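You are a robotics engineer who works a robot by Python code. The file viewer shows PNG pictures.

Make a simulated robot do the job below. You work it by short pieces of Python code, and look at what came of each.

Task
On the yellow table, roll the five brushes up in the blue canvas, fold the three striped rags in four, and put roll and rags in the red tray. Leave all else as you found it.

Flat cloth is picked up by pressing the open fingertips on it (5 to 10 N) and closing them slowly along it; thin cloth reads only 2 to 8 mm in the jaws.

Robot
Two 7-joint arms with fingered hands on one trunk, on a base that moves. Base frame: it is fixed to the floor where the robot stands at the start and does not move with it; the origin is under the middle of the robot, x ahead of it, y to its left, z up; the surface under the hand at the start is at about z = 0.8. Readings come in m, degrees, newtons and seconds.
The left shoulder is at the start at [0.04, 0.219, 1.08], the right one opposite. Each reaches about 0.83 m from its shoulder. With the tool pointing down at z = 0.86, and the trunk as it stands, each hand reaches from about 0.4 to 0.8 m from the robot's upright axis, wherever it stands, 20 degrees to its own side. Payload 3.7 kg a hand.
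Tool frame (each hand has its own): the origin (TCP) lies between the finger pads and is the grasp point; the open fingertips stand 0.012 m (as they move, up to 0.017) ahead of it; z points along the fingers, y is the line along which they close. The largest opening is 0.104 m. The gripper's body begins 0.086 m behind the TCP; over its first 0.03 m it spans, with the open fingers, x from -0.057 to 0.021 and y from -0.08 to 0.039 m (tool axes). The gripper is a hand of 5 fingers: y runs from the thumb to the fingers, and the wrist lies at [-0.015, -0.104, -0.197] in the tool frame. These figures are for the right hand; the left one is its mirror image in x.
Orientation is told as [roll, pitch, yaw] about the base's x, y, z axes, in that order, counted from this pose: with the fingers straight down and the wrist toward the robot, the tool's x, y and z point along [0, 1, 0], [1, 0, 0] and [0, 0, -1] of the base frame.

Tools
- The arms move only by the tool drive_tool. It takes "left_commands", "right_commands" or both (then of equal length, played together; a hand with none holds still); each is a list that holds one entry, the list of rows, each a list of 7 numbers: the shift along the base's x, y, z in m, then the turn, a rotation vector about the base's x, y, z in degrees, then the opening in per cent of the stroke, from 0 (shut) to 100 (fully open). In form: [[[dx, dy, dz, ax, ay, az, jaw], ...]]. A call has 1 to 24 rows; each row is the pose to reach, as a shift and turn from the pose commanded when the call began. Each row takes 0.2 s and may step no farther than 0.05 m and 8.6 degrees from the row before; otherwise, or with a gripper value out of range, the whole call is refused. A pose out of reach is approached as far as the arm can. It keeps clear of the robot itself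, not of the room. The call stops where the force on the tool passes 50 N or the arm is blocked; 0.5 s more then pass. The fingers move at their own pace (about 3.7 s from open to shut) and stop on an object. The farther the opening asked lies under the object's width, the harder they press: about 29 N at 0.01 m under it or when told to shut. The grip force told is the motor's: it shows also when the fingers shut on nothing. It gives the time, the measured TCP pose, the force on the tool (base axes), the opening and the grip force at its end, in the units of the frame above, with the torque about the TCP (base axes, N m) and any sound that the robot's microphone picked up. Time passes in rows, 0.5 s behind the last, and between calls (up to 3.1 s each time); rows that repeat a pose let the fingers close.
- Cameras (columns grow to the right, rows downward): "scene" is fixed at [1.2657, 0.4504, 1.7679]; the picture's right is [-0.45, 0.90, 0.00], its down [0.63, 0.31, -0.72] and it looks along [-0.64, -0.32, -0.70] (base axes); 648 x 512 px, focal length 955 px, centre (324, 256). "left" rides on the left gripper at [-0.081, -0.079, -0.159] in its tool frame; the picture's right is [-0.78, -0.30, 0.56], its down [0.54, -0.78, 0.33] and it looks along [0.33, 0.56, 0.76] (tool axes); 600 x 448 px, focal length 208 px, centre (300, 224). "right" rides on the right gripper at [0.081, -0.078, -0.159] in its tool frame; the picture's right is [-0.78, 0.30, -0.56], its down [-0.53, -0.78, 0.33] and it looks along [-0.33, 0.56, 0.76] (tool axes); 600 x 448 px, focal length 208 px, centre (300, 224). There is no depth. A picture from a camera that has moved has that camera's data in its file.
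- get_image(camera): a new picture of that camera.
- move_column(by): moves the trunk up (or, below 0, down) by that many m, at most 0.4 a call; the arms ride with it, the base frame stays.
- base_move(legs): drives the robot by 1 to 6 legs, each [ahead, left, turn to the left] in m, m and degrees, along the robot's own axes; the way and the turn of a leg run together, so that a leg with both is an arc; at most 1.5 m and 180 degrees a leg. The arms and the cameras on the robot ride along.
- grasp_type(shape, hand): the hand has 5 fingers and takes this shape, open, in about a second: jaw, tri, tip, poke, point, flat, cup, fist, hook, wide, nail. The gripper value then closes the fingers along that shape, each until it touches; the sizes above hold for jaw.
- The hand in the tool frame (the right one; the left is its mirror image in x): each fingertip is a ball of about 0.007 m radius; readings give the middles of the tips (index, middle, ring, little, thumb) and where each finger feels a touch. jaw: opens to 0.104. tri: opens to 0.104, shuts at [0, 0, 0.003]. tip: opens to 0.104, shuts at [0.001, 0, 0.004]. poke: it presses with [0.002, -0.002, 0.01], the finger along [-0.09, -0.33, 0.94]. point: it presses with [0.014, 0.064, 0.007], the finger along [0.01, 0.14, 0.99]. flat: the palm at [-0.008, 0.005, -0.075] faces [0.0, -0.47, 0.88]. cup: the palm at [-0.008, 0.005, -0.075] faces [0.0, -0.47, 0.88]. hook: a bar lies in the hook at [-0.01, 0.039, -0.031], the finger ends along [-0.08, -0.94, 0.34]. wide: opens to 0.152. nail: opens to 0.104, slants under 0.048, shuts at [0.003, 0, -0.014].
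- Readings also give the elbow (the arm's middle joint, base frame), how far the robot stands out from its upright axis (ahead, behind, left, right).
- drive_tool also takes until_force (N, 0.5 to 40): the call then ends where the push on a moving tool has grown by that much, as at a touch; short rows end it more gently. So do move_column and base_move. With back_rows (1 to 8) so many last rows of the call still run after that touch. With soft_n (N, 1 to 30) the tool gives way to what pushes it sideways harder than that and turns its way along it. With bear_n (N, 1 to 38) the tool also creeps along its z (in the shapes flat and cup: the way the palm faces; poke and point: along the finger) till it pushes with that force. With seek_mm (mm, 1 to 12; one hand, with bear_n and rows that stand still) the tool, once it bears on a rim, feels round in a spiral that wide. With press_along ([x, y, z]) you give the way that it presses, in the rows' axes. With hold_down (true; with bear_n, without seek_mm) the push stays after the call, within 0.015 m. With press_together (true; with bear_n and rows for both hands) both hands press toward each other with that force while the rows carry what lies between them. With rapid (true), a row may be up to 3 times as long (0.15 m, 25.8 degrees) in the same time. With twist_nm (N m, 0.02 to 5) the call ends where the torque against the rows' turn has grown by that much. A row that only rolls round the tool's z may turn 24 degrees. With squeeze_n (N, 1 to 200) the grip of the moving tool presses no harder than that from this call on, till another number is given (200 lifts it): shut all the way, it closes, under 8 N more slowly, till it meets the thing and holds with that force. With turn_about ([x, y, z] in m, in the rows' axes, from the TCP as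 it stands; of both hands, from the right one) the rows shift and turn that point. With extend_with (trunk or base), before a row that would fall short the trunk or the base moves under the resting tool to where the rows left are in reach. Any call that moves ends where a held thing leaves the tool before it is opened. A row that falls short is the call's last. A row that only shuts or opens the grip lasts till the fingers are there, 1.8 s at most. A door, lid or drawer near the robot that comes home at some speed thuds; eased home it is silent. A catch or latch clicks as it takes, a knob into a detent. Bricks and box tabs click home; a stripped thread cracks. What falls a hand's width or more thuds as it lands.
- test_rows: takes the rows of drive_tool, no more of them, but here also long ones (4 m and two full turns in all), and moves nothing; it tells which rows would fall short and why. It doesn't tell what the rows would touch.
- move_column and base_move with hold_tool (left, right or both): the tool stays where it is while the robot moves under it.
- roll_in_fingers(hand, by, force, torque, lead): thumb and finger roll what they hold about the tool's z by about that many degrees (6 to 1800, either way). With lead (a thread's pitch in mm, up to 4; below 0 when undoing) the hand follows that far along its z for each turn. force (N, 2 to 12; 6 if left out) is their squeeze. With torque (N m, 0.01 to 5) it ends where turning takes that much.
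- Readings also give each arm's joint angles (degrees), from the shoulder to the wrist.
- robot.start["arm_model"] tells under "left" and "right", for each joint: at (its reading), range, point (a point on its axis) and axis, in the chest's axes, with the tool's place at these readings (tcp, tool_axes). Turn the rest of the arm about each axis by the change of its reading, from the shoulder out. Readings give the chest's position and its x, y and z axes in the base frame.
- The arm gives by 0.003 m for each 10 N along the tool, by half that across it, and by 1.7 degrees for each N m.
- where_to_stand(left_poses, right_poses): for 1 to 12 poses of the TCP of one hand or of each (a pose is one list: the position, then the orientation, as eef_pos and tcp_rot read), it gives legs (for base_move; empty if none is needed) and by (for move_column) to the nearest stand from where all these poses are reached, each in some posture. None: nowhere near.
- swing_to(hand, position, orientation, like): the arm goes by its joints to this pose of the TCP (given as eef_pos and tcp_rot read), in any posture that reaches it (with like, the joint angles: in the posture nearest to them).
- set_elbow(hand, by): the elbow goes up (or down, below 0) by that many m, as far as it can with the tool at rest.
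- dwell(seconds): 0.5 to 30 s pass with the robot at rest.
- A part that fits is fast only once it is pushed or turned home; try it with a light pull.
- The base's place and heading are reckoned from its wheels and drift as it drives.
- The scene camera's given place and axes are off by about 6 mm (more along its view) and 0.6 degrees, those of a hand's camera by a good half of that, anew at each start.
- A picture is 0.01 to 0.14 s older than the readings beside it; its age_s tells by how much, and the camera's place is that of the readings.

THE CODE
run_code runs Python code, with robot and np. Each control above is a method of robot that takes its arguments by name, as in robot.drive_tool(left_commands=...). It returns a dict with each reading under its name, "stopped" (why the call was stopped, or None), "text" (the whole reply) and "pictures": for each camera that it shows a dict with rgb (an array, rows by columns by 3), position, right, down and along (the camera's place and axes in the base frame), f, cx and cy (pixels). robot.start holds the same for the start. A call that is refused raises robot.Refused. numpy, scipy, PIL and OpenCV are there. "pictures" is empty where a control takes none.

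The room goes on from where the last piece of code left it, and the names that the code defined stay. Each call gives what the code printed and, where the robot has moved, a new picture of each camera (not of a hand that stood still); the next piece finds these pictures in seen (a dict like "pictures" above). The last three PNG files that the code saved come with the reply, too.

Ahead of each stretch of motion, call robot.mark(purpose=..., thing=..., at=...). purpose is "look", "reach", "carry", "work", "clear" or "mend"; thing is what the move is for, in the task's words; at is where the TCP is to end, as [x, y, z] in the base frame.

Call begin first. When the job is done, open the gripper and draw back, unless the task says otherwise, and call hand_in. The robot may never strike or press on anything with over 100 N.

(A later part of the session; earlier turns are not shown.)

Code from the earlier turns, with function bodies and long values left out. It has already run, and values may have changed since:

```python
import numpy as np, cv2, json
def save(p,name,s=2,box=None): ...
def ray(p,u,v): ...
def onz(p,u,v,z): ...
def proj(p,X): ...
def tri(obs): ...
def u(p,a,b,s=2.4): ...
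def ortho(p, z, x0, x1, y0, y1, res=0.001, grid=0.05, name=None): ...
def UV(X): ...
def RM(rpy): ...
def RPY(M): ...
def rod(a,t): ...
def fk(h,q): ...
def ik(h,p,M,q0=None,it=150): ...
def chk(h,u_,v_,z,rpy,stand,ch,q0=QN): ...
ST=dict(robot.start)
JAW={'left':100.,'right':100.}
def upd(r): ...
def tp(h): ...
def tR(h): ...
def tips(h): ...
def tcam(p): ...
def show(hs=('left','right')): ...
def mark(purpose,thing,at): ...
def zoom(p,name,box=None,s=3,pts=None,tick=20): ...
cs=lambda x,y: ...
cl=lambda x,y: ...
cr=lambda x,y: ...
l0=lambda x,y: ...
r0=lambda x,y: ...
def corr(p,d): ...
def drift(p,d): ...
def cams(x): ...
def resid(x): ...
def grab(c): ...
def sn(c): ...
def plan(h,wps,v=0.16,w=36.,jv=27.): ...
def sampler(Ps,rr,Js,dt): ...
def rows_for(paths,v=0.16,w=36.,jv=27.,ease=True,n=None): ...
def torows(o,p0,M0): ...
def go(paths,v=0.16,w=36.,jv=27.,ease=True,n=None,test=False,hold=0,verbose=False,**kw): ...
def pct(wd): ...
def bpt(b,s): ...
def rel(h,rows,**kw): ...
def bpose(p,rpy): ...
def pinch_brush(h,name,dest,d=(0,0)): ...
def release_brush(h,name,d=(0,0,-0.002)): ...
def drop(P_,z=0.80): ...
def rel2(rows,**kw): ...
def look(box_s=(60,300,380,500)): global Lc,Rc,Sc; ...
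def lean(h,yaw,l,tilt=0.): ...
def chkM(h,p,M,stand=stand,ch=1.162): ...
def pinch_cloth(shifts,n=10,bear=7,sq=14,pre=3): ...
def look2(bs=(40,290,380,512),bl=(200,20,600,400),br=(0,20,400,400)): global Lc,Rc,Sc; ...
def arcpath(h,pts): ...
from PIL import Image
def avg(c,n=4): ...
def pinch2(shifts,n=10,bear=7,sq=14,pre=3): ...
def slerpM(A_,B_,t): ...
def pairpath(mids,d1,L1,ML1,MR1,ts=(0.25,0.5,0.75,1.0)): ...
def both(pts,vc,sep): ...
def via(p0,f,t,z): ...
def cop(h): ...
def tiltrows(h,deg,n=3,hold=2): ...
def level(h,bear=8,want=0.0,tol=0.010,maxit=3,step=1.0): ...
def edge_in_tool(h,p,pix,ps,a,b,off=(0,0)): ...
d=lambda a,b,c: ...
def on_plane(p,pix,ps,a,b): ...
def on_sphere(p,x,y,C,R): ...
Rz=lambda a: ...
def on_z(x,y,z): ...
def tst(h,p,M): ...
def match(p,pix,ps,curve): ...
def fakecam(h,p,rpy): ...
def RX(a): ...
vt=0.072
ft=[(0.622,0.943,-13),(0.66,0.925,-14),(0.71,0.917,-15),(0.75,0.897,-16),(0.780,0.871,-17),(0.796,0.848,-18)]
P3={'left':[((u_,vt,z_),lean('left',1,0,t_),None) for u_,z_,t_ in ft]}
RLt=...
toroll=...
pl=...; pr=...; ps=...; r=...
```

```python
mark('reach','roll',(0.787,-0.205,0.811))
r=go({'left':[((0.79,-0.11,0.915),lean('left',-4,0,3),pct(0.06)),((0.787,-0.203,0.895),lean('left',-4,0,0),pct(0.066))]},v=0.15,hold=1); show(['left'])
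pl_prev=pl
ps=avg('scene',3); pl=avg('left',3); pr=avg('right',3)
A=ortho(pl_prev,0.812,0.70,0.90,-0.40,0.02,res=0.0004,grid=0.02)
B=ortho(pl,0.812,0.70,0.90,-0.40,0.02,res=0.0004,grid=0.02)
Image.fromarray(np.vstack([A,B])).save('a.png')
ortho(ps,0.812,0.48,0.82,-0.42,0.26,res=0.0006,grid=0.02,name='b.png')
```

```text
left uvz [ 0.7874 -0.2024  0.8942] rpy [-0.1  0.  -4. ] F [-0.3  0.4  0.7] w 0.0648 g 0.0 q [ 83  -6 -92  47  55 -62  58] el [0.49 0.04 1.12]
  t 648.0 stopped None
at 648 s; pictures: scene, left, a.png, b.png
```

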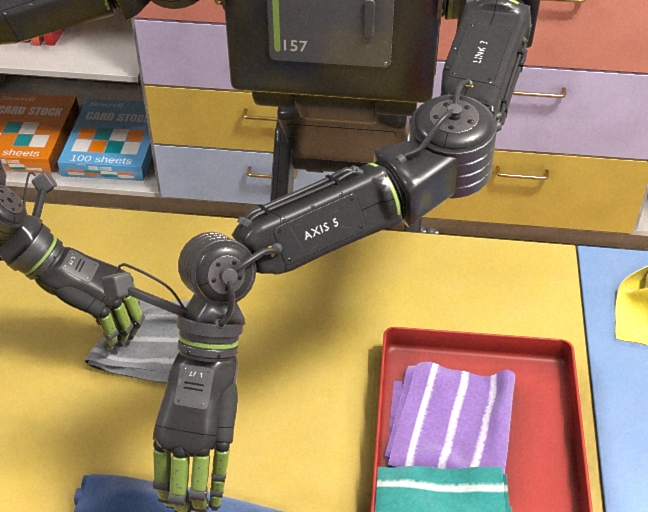

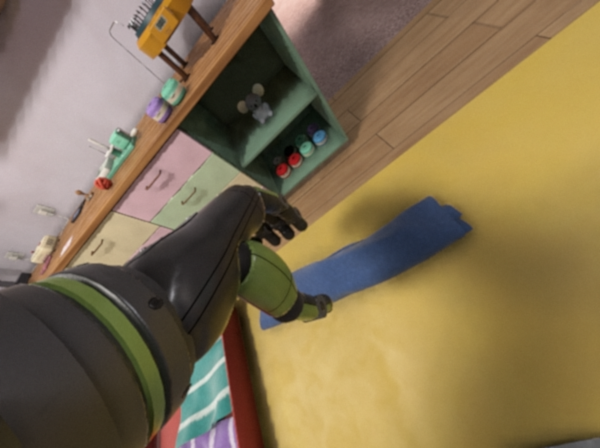

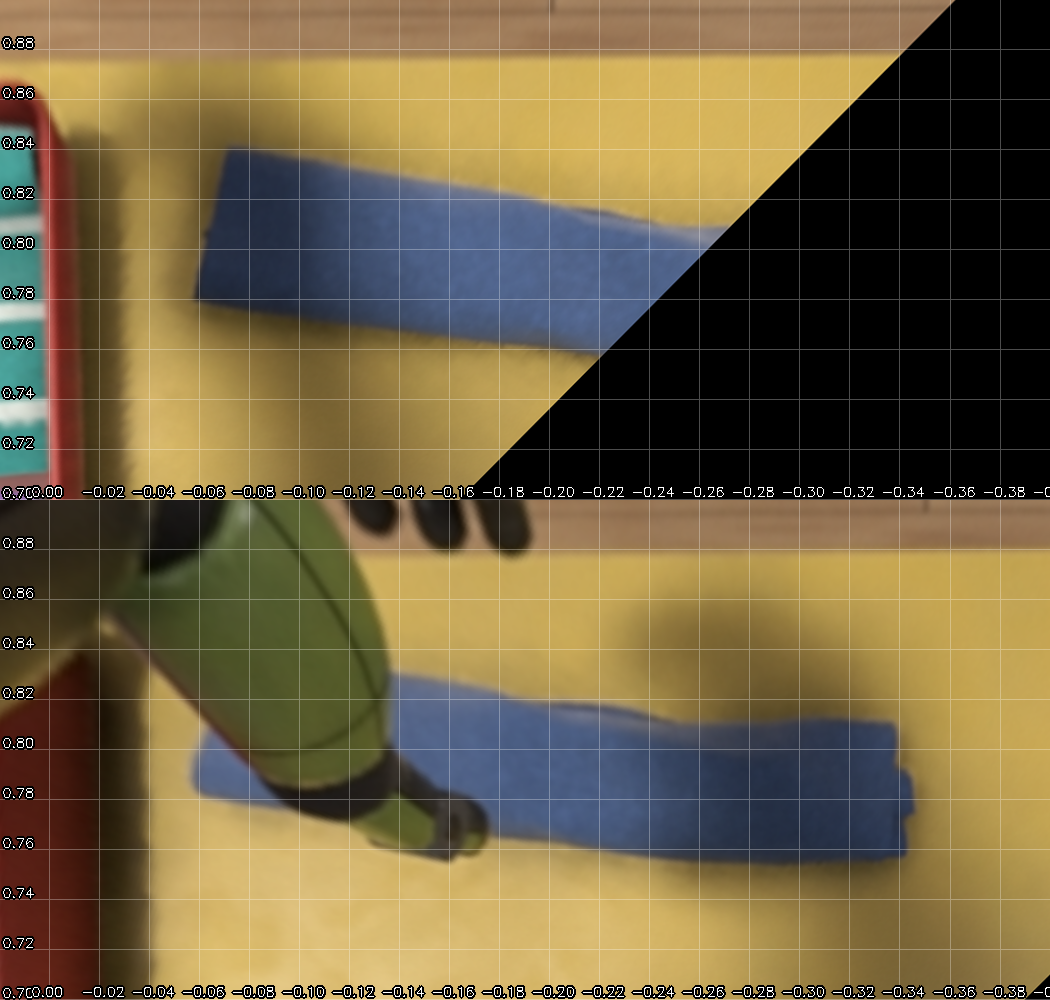

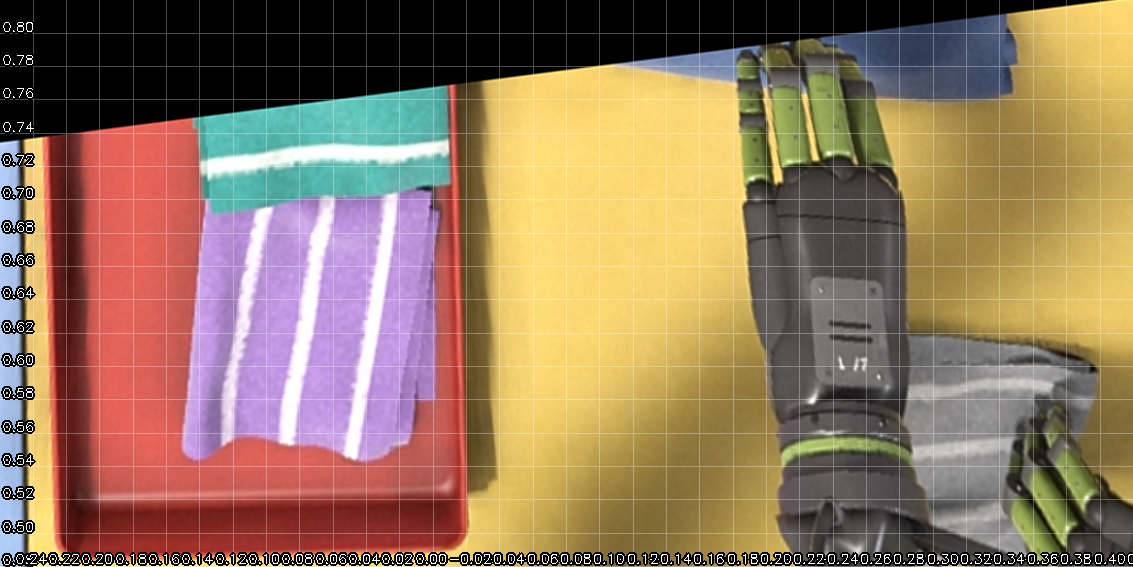

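```python
Mr=lean('left',-6,0,0)
r=go({'left':[((0.789,-0.206,0.85),Mr,None),((0.789,-0.206,0.8135),Mr,None)]},v=0.08); show(['left'])
j=JAW['left']
r=rel('left',[(0,0,0,j)]*4,bear_n=6); show(['left']); print(cop('left'), [l for l in r['text'].split('\n') if 'touch' in l])
pl=avg('left',3); pr=avg('right',3)
T=tips('left'); zoom(pl,'a.png',(200,120,560,360),2.8,pts=T)
zoom(pr,'b.png',(380,130,560,290),5)
```

```text
left uvz [ 0.7887 -0.2061  0.8132] rpy [ 0.2  0.3 -5.9] F [-0.3  0.2  0.6] w 0.0648 g 0.0 q [ 75 -11 -93  35  51 -53  54] el [0.48 0.02 1.08]
  t 649.9 stopped None
left uvz [ 0.7894 -0.2063  0.8093] rpy [ 0.2  0.  -5.9] F [-0.2  0.5  5.2] w 0.0651 g 0.0 q [ 74 -11 -93  34  51 -52  54] el [0.47 0.01 1.07]
  t 650.9 stopped None
(array([0.0049, 0.0257]), array([ 0.5, -0.3, -5.2]), array([-0.131,  0.031, -0.03 ])) ['left_touch: [[-0.0092, 0.0428, 0.0114], [0.0079, 0.0391, 0.0119], -, -, [-0.0045, -0.0466, 0.0111]]']
at 651 s; pictures: scene, left, a.png, b.png
```

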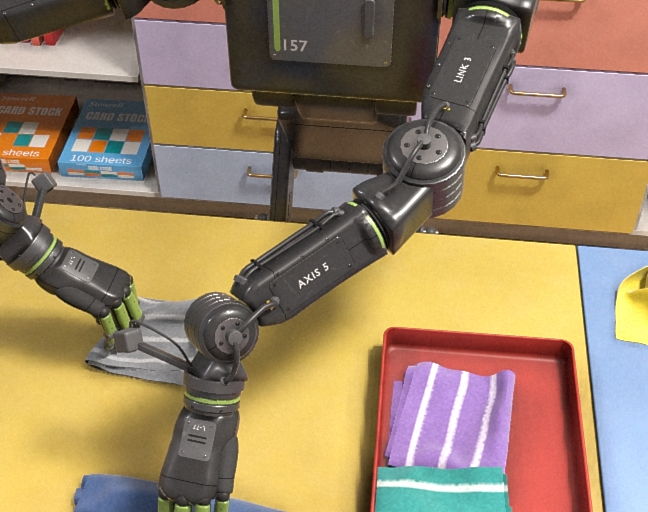

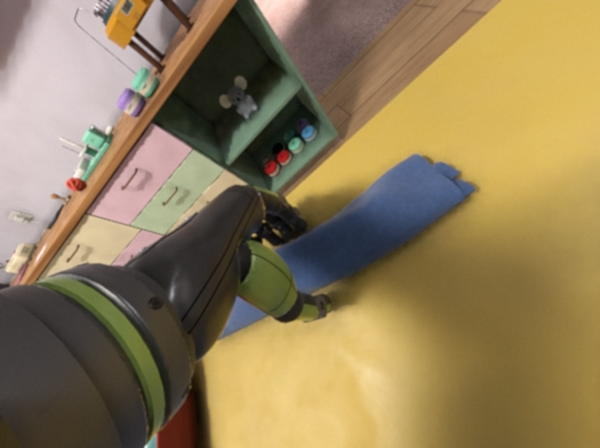

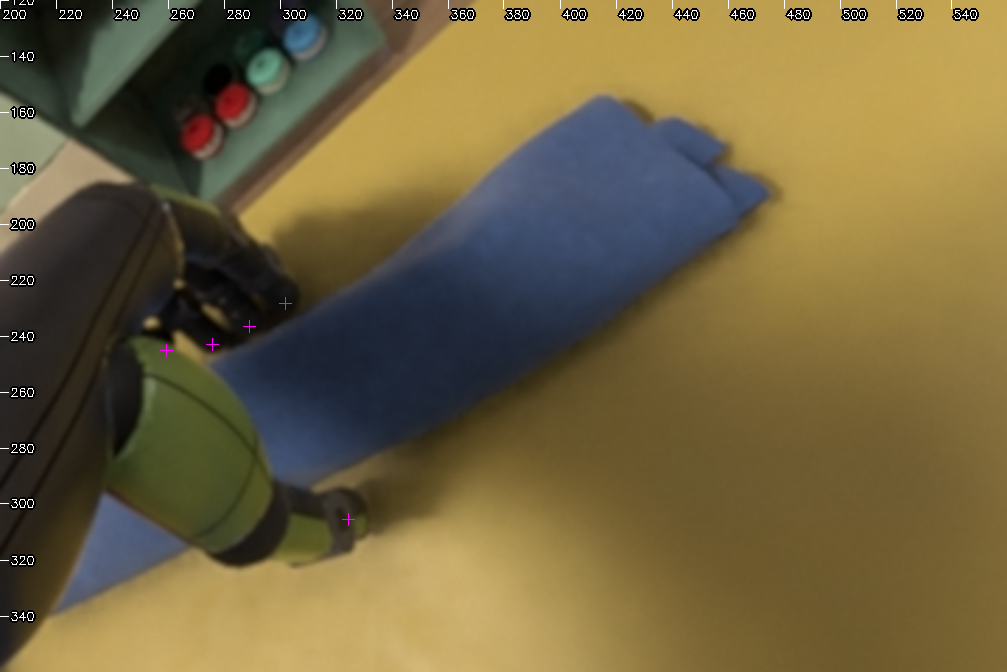

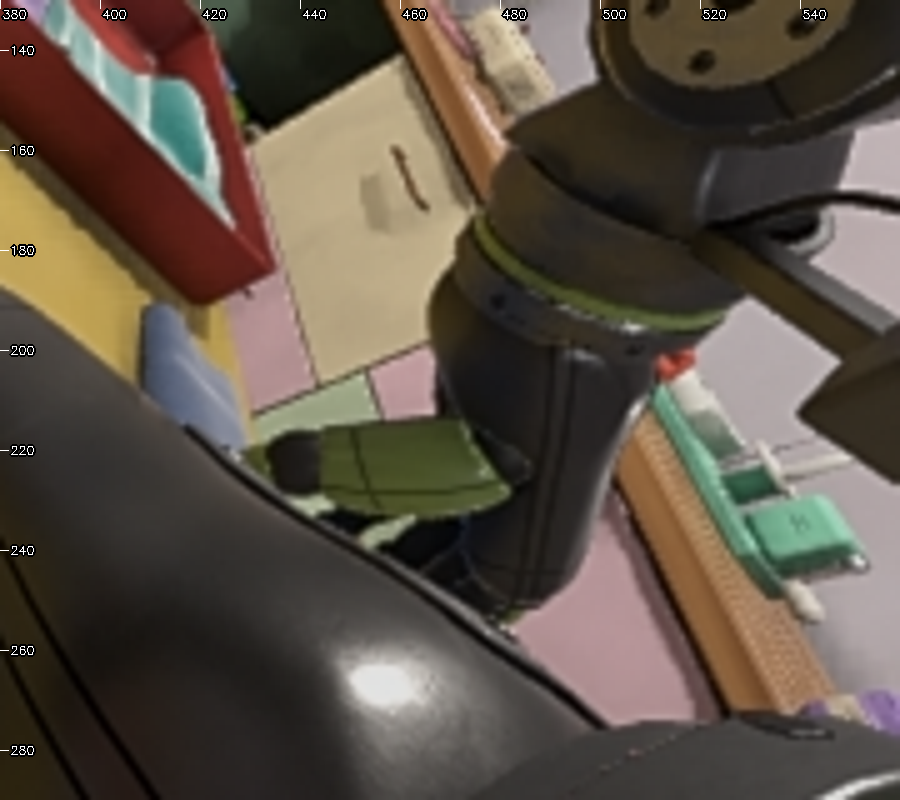

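```python
r=pinch2({'left':(0,0)},n=12,bear=7,sq=14,pre=1)
w0=ST['left_width']
mark('carry','roll',(0.675,0.178,0.82))
r=rel('left',[(0,0,0.0025*k,0) for k in range(1,9)]+[(0,0,0.025,0),(0,0,0.032,0),(0,0,0.04,0),(0,0,0.04,0)]); show(['left'])
ps=avg('scene',3); pl=avg('left',3); pr=avg('right',3)
T=tips('left'); zoom(pl,'a.png',(200,120,560,360),2.8,pts=T)
zoom(pr,'b.png',(380,130,560,290),5)
zoom(ps,'c.png',(40,400,340,512),3.5)
```

```text
left uvz [ 0.7894 -0.2068  0.8096] rpy [ 0.1  0.1 -6.1] F [-1.   0.2  7. ] w 0.0381 g 14.1 q [ 74 -12 -93  34  51 -52  54] el [0.47 0.01 1.07]
  t 654.3 stopped None
left [[-0.0059, 0.0282, 0.0039], [0.0114, 0.0275, 0.003], [-0.0019, -0.0238, 0.0028]]
left uvz [ 0.7893 -0.2064  0.8465] rpy [ 0.2  0.2 -5.9] F [-0.2  0.1 -0.3] w 0.0381 g 13.8 q [ 78  -9 -91  40  51 -57  55] el [0.48 0.03 1.09]
  t 657.1 stopped None
at 657 s; pictures: scene, left, a.png, b.png, c.png
```

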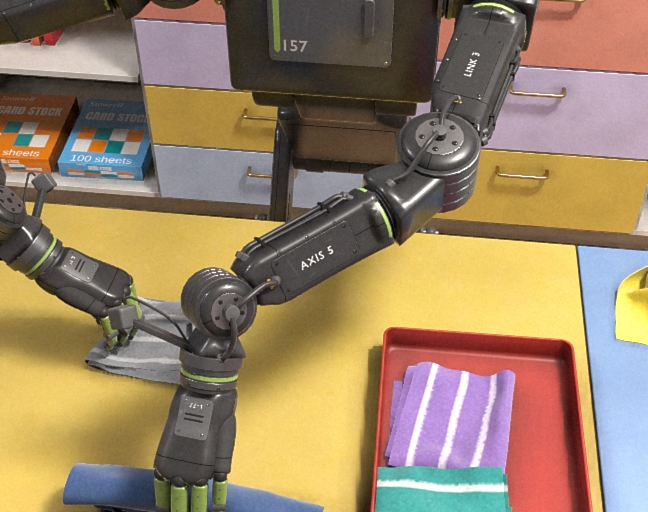

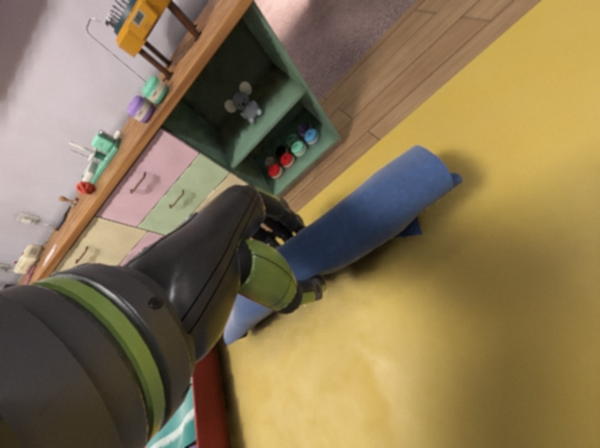

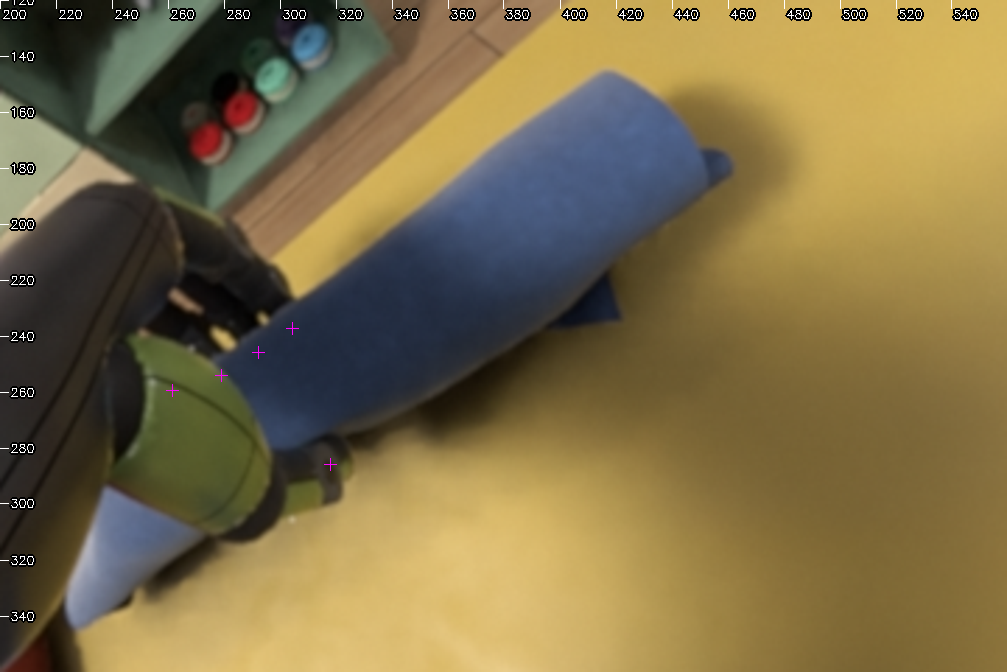

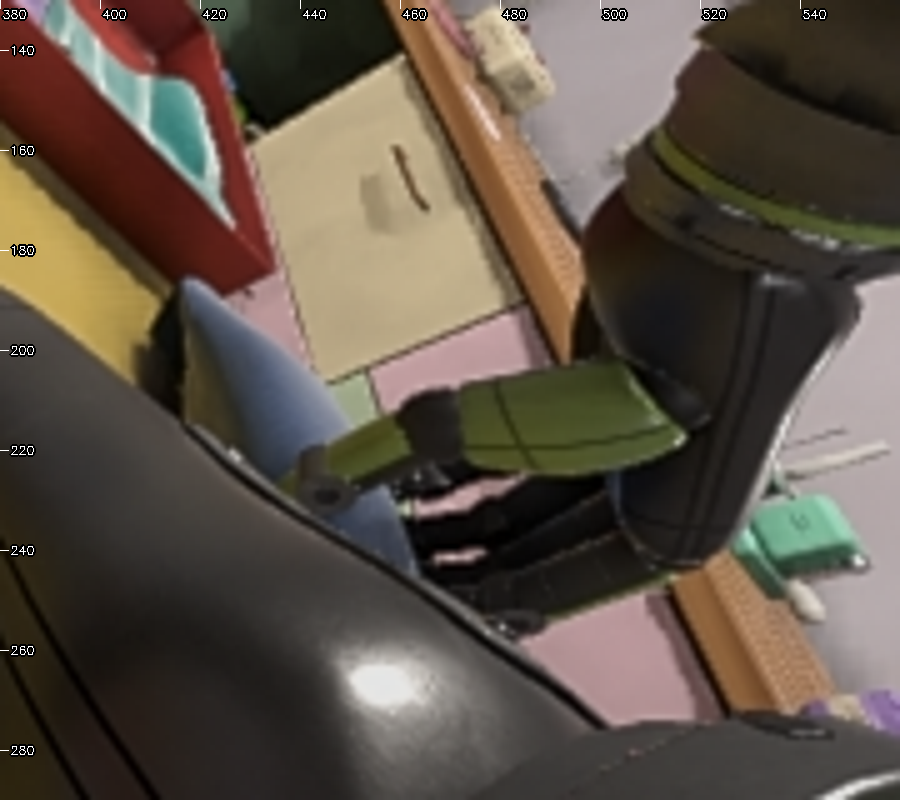

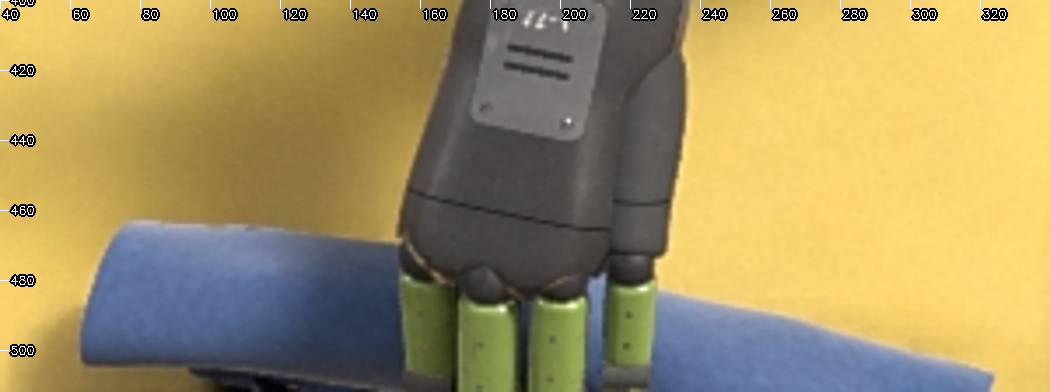

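```python
P={'left':[((0.785,-0.198,0.895),lean('left',-8,0,2),None),((0.735,-0.06,0.925),lean('left',-48,0,8),None),((0.675,0.08,0.915),lean('left',-85,0,18),None),((0.668,0.112,0.895),lean('left',-89,0,24),None)]}
dn=[((0.668,0.122,0.868),lean('left',-89,0,26),None),((0.668,0.148,0.846),lean('left',-89,0,18),None),((0.668,0.165,0.832),lean('left',-89,0,3),None),((0.668,0.171,0.822),lean('left',-89,0,-8),None)]
r=go({'left':P['left']+dn},test=True)
r=go(P,v=0.13,w=32,test=True)
if 'every row' in r['text']:
    r=go(P,v=0.13,w=32,hold=2); show(['left'])
ps=avg('scene',3); pl=avg('left',3); pr=avg('right',3)
zoom(ps,'a.png',(350,270,620,512),4)
zoom(pl,'b.png',(130,100,600,448),2.2)
zoom(pr,'c.png',(310,20,470,190),5.5)
```

```text
21 rows: every row is in reach
left fingertips at the last pose, as now bent (base frame): [[0.578, 0.355, 0.814], [0.593, 0.361, 0.814], [0.609, 0.368, 0.818], [0.623, 0.373, 0.83], [0.564, 0.404, 0.822]]
17 rows: every row is in reach
left fingertips at the last pose, as now bent (base frame): [[0.598, 0.3, 0.903], [0.613, 0.305, 0.903], [0.627, 0.314, 0.906], [0.64, 0.325, 0.916], [0.585, 0.345, 0.883]]
left uvz [0.6686 0.1118 0.8946] rpy [  0.1 -24.3 -89.1] F [-0.2  0.3 -0.2] w 0.0378 g 13.7 q [ 62  47 -62  60 132 -80 -89] el [0.39 0.31 1.06]
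  t 662.1 stopped None
at 666 s; pictures: scene, left, a.png, b.png, c.png
```

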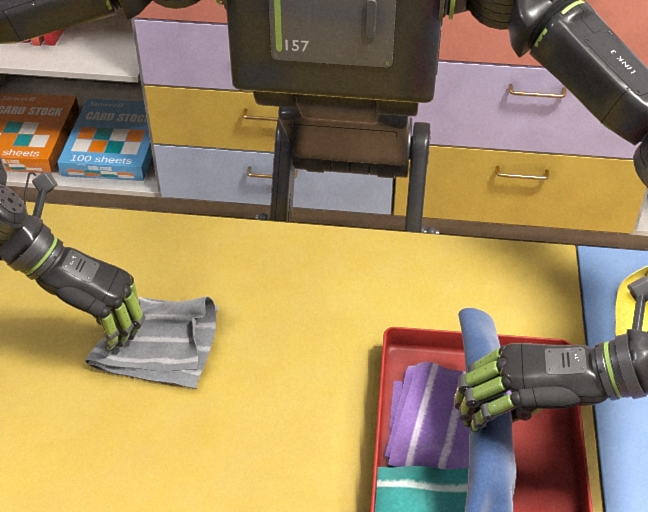

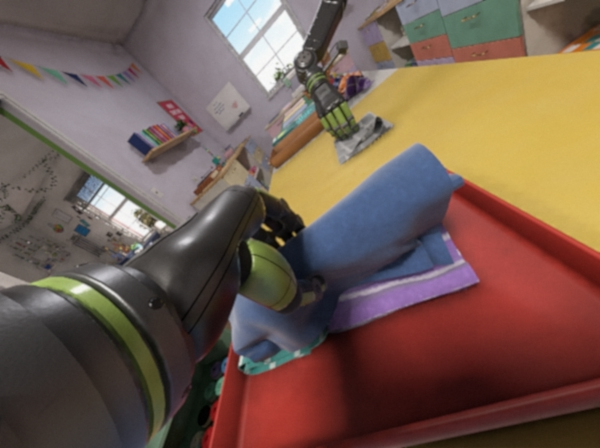

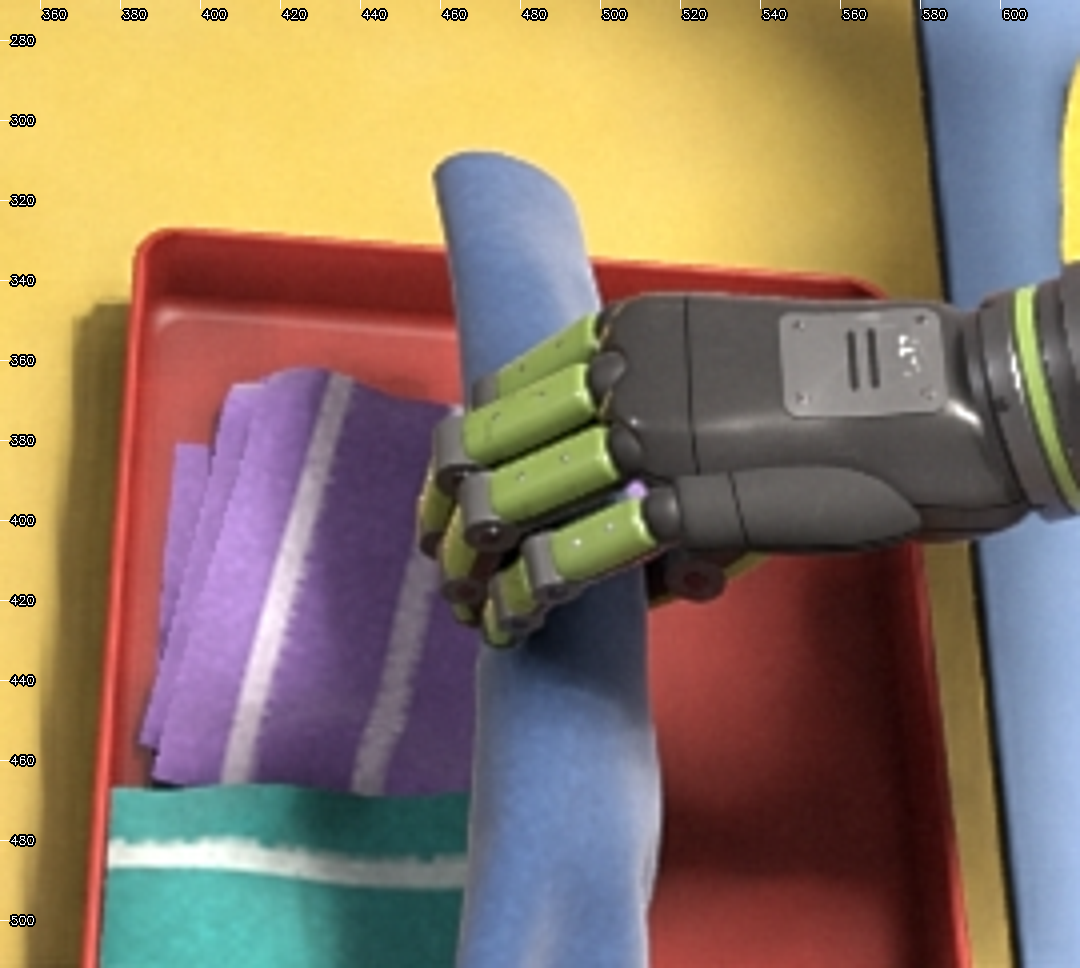

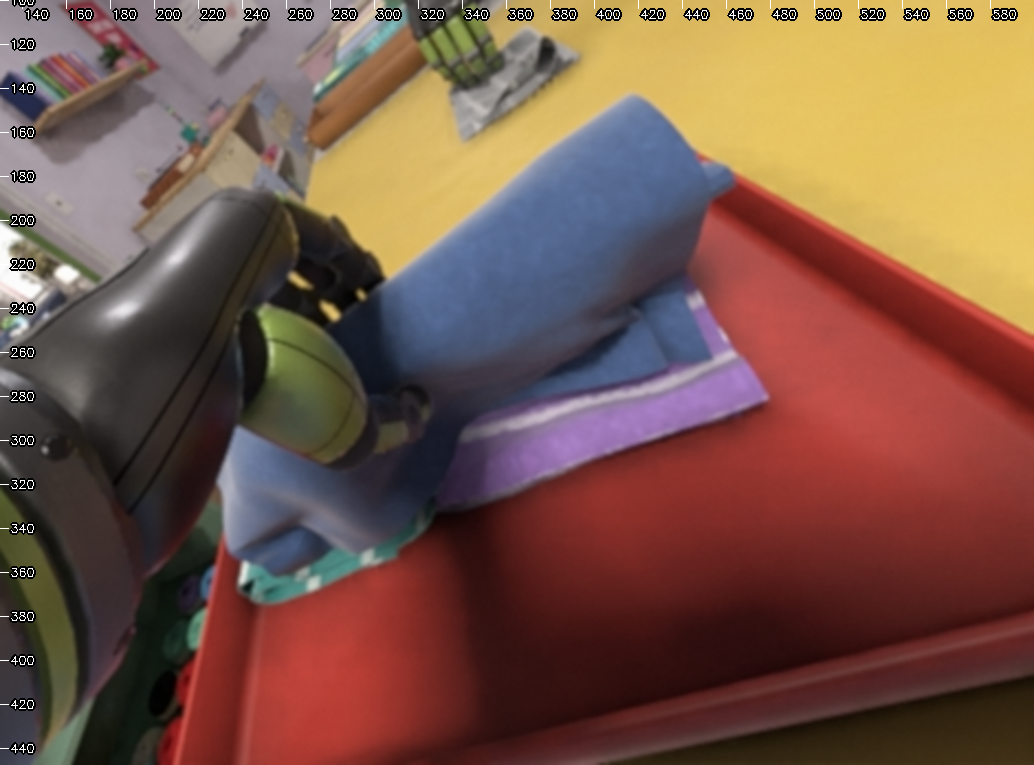

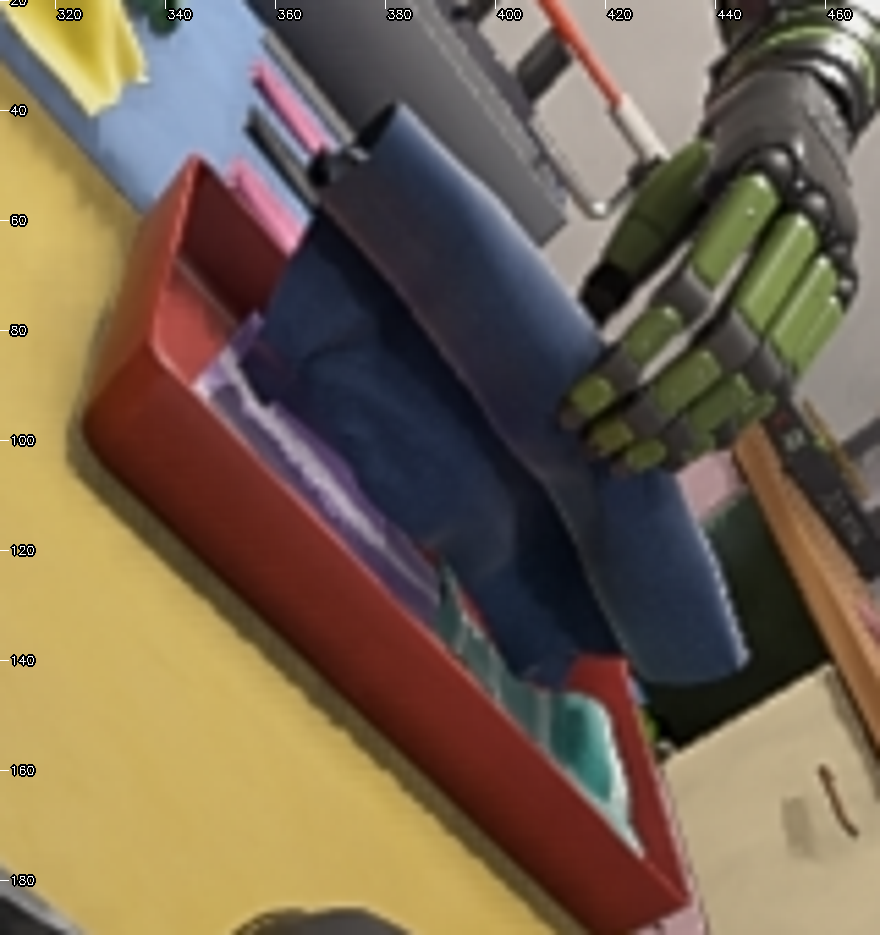

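```python
print('near top',tri([(ps,470,308),(pl,418,143),(pr,383,39)]))
print('near inner tip',tri([(pl,463,181),(pr,367,50)]))
print('near tail corner',tri([(pl,452,263),(pr,356,90)]))
print('far top',tri([(pr,446,141),(pl,230,318)]))
for z in (0.89,0.90,0.91): print(z,onz(pr,446,141,z),onz(pl,230,320,z))
print('far rim (left cam)',onz(pl,228,352,0.833),onz(pl,205,440,0.833),' near rim',onz(pl,470,184,0.833),onz(pl,595,253,0.833),' left rim',onz(pl,400,423,0.833),onz(pl,590,381,0.833))
ortho(pl,0.833,0.46,0.88,-0.05,0.26,res=0.0005,grid=0.02,name='a.png')
ortho(pl,0.895,0.46,0.88,-0.05,0.26,res=0.0005,grid=0.02,name='b.png')
ortho(ps,0.90,0.46,0.82,-0.05,0.26,res=0.0005,grid=0.02,name='c.png')
```

```text
near top (array([0.5364, 0.081 , 0.9139]), array([0.0021, 0.0037, 0.0024]))
near inner tip (array([0.5276, 0.1033, 0.8791]), array([0.0026, 0.0026]))
near tail corner (array([0.5666, 0.1166, 0.8111]), array([0.0051, 0.0051]))
far top (array([0.8187, 0.0977, 0.8778]), array([0.0089, 0.0089]))
0.89 [0.80263446 0.06643535 0.89      ] [0.78170771 0.12334139 0.89      ]
0.9 [ 0.75698857 -0.00140144  0.9       ] [0.76582724 0.1337746  0.9       ]
0.91 [ 0.71134268 -0.06923824  0.91      ] [0.74994677 0.14420781 0.91      ]
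far rim (left cam) [0.85649346 0.11649778 0.833     ] [0.86013894 0.20174607 0.833     ]  near rim [0.50317119 0.06087149 0.833     ] [0.50005351 0.1646603  0.833     ]  left rim [0.64877651 0.21878404 0.833     ] [0.55167385 0.21786307 0.833     ]
at 666 s; pictures: a.png, b.png, c.png
```

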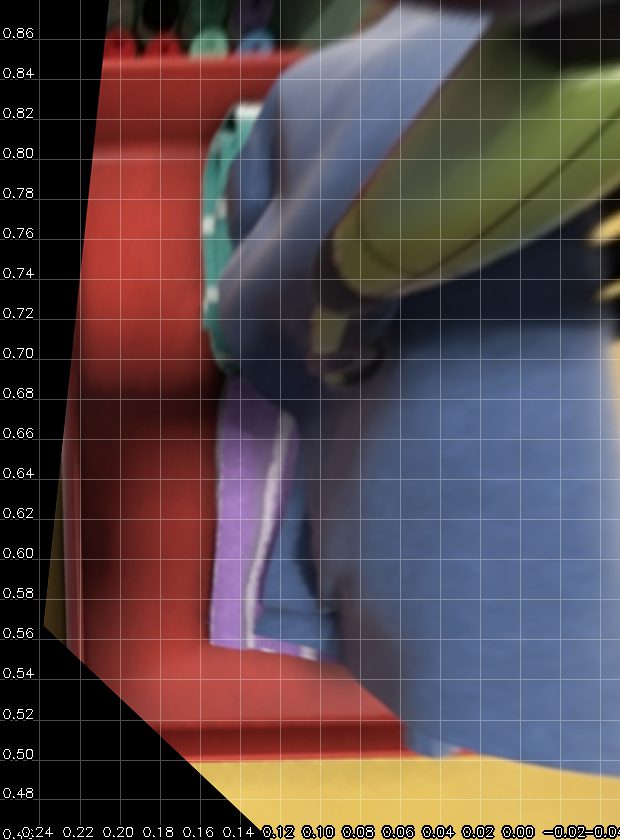

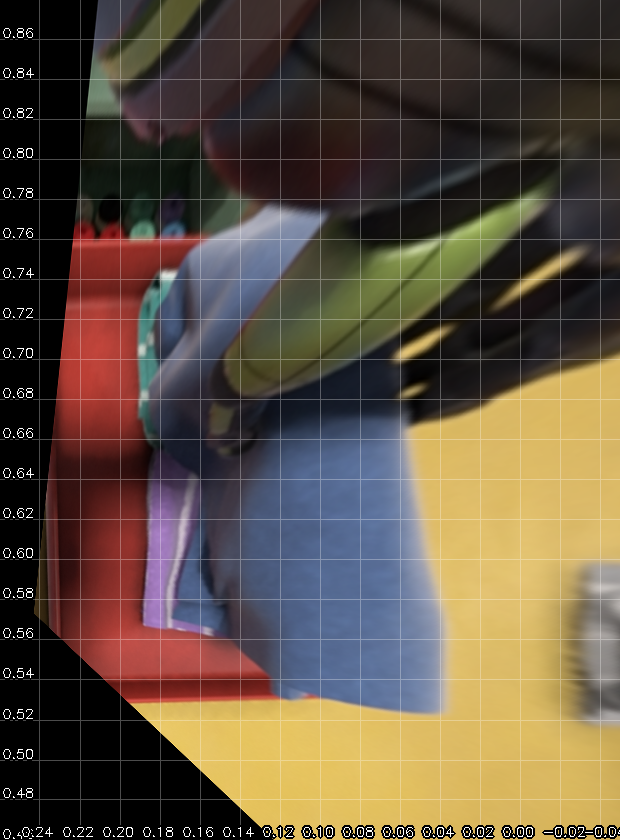

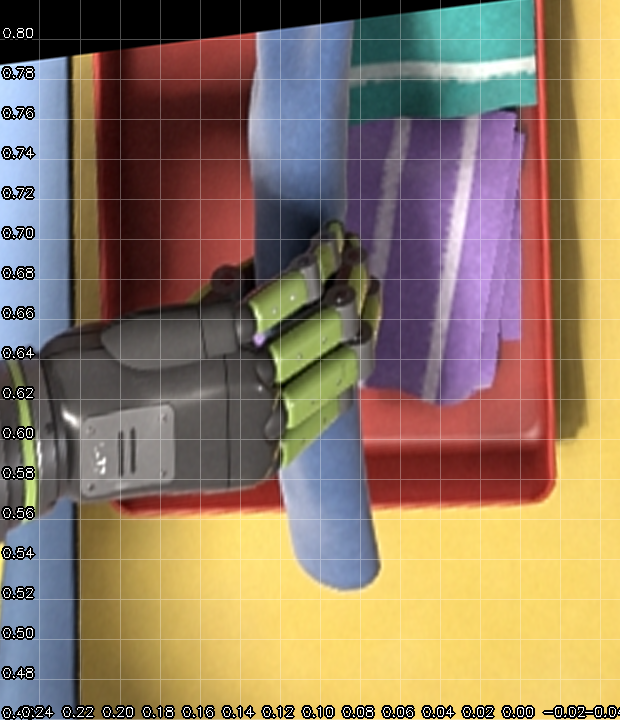

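```python
dn=[((0.670,0.130,0.868),lean('left',-91,0,24),None),((0.670,0.151,0.847),lean('left',-92,0,16),None),((0.670,0.166,0.833),lean('left',-92,0,2),None),((0.670,0.172,0.824),lean('left',-92,0,-8),None)]
r=go({'left':dn},v=0.05,w=22,hold=2); show(['left']); print(cop('left'), [l for l in r['text'].split('\n') if 'touch' in l or 'sound' in l])
ps=avg('scene',3); pl=avg('left',3); pr=avg('right',3)
zoom(ps,'a.png',(350,270,620,512),4)
zoom(pl,'b.png',(130,60,600,448),2.2)
zoom(pr,'c.png',(310,20,470,190),5.5)
```

```text
left uvz [0.6691 0.1725 0.8242] rpy [ -0.2   8.  -92. ] F [-0.1  0.3  0.4] w 0.0378 g 14.1 q [ 69  45 -76  62 107 -77 -82] el [0.4  0.31 1.08]
  t 673.0 stopped None
(array([ 0.0627, -0.0887]), array([-0.13, -0.3 , -0.36]), array([ 0.035,  0.021, -0.003])) ['left_touch: [[-0.0057, 0.0228, 0.0042], -, [0.0268, 0.0194, 0.0008], -, [-0.0005, -0.0163, 0.0034]]']
at 677 s; pictures: scene, left, a.png, b.png, c.png
```

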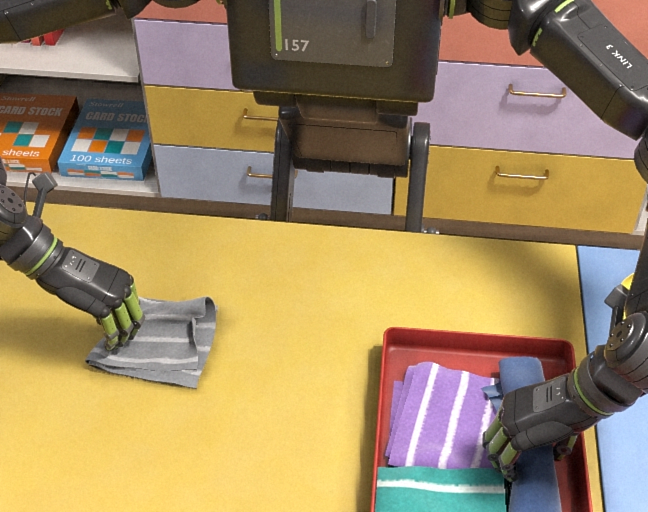

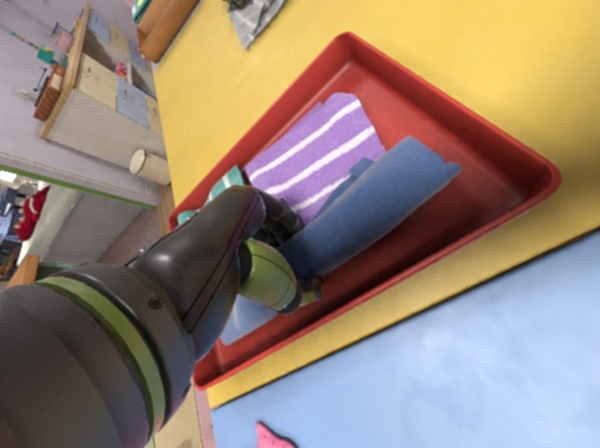

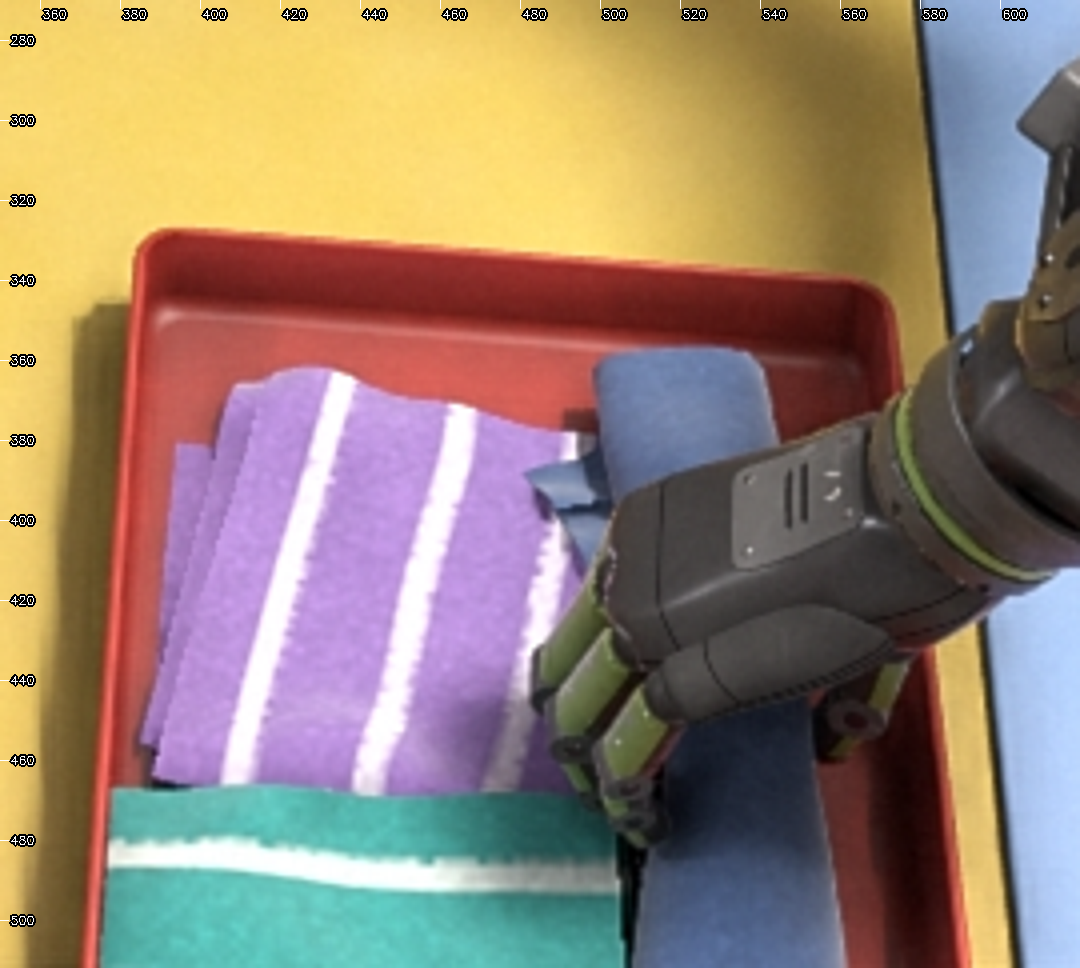

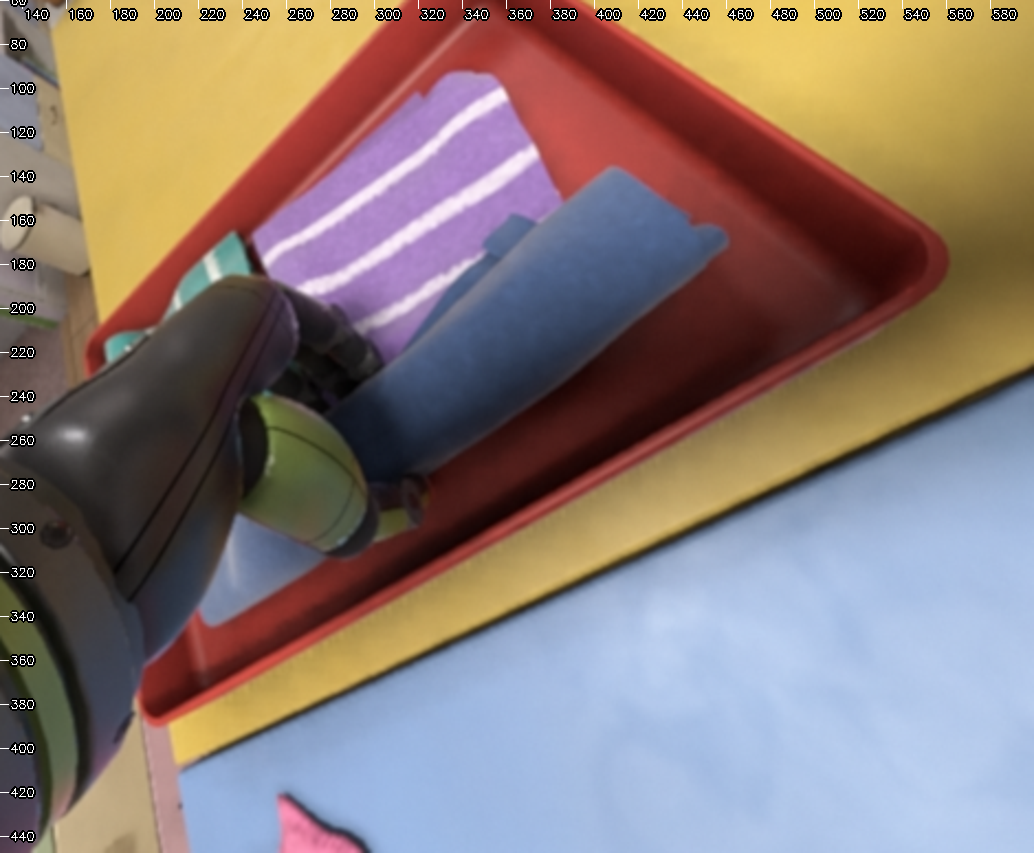

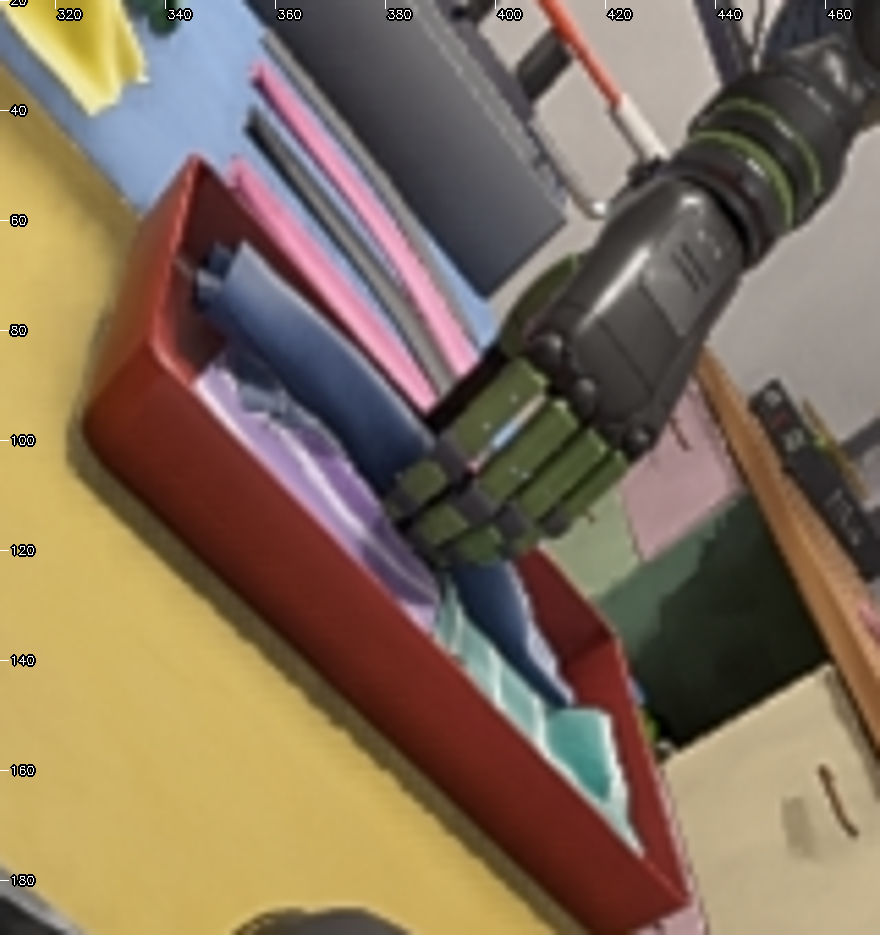

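```python
M=lean('left',-92,0,-6)
mark('clear','roll',(0.60,0.30,0.98))
r=go({'left':[((0.670,0.174,0.8215),M,None),((0.670,0.172,0.8225),M,pct(0.047)),((0.670,0.171,0.827),M,pct(0.055)),((0.670,0.171,0.845),M,pct(0.060)),((0.668,0.174,0.885),M,pct(0.062))]},v=0.035,jv=12)
show(['left'])
if not r['stopped']:
    r=go({'left':[((0.645,0.225,0.945),lean('left',-88,0,-4),None),((0.60,0.29,0.98),lean('left',-85,0,0),None)]},v=0.15,hold=1); show(['left'])
ps=avg('scene',3); pl=avg('left',3); pr=avg('right',3)
zoom(ps,'a.png',(350,270,620,512),4)
zoom(pl,'b.png',(160,60,480,380),3)
zoom(pr,'c.png',(200,100,400,340),4)
```

```text
left uvz [0.668  0.1742 0.8849] rpy [  0.    6.2 -91.9] F [0.  0.4 0.6] w 0.061 g 0.0 q [ 75  48 -76  66 110 -82 -78] el [0.4  0.32 1.1 ]
  t 685.6 stopped None
left uvz [0.6006 0.2899 0.9803] rpy [  0.    0.1 -85.2] F [-0.1  0.   0.4] w 0.061 g 0.1 q [ 78  68 -69  71 119 -93 -80] el [0.31 0.38 1.14]
  t 687.5 stopped None
at 688 s; pictures: scene, left, a.png, b.png, c.png
```

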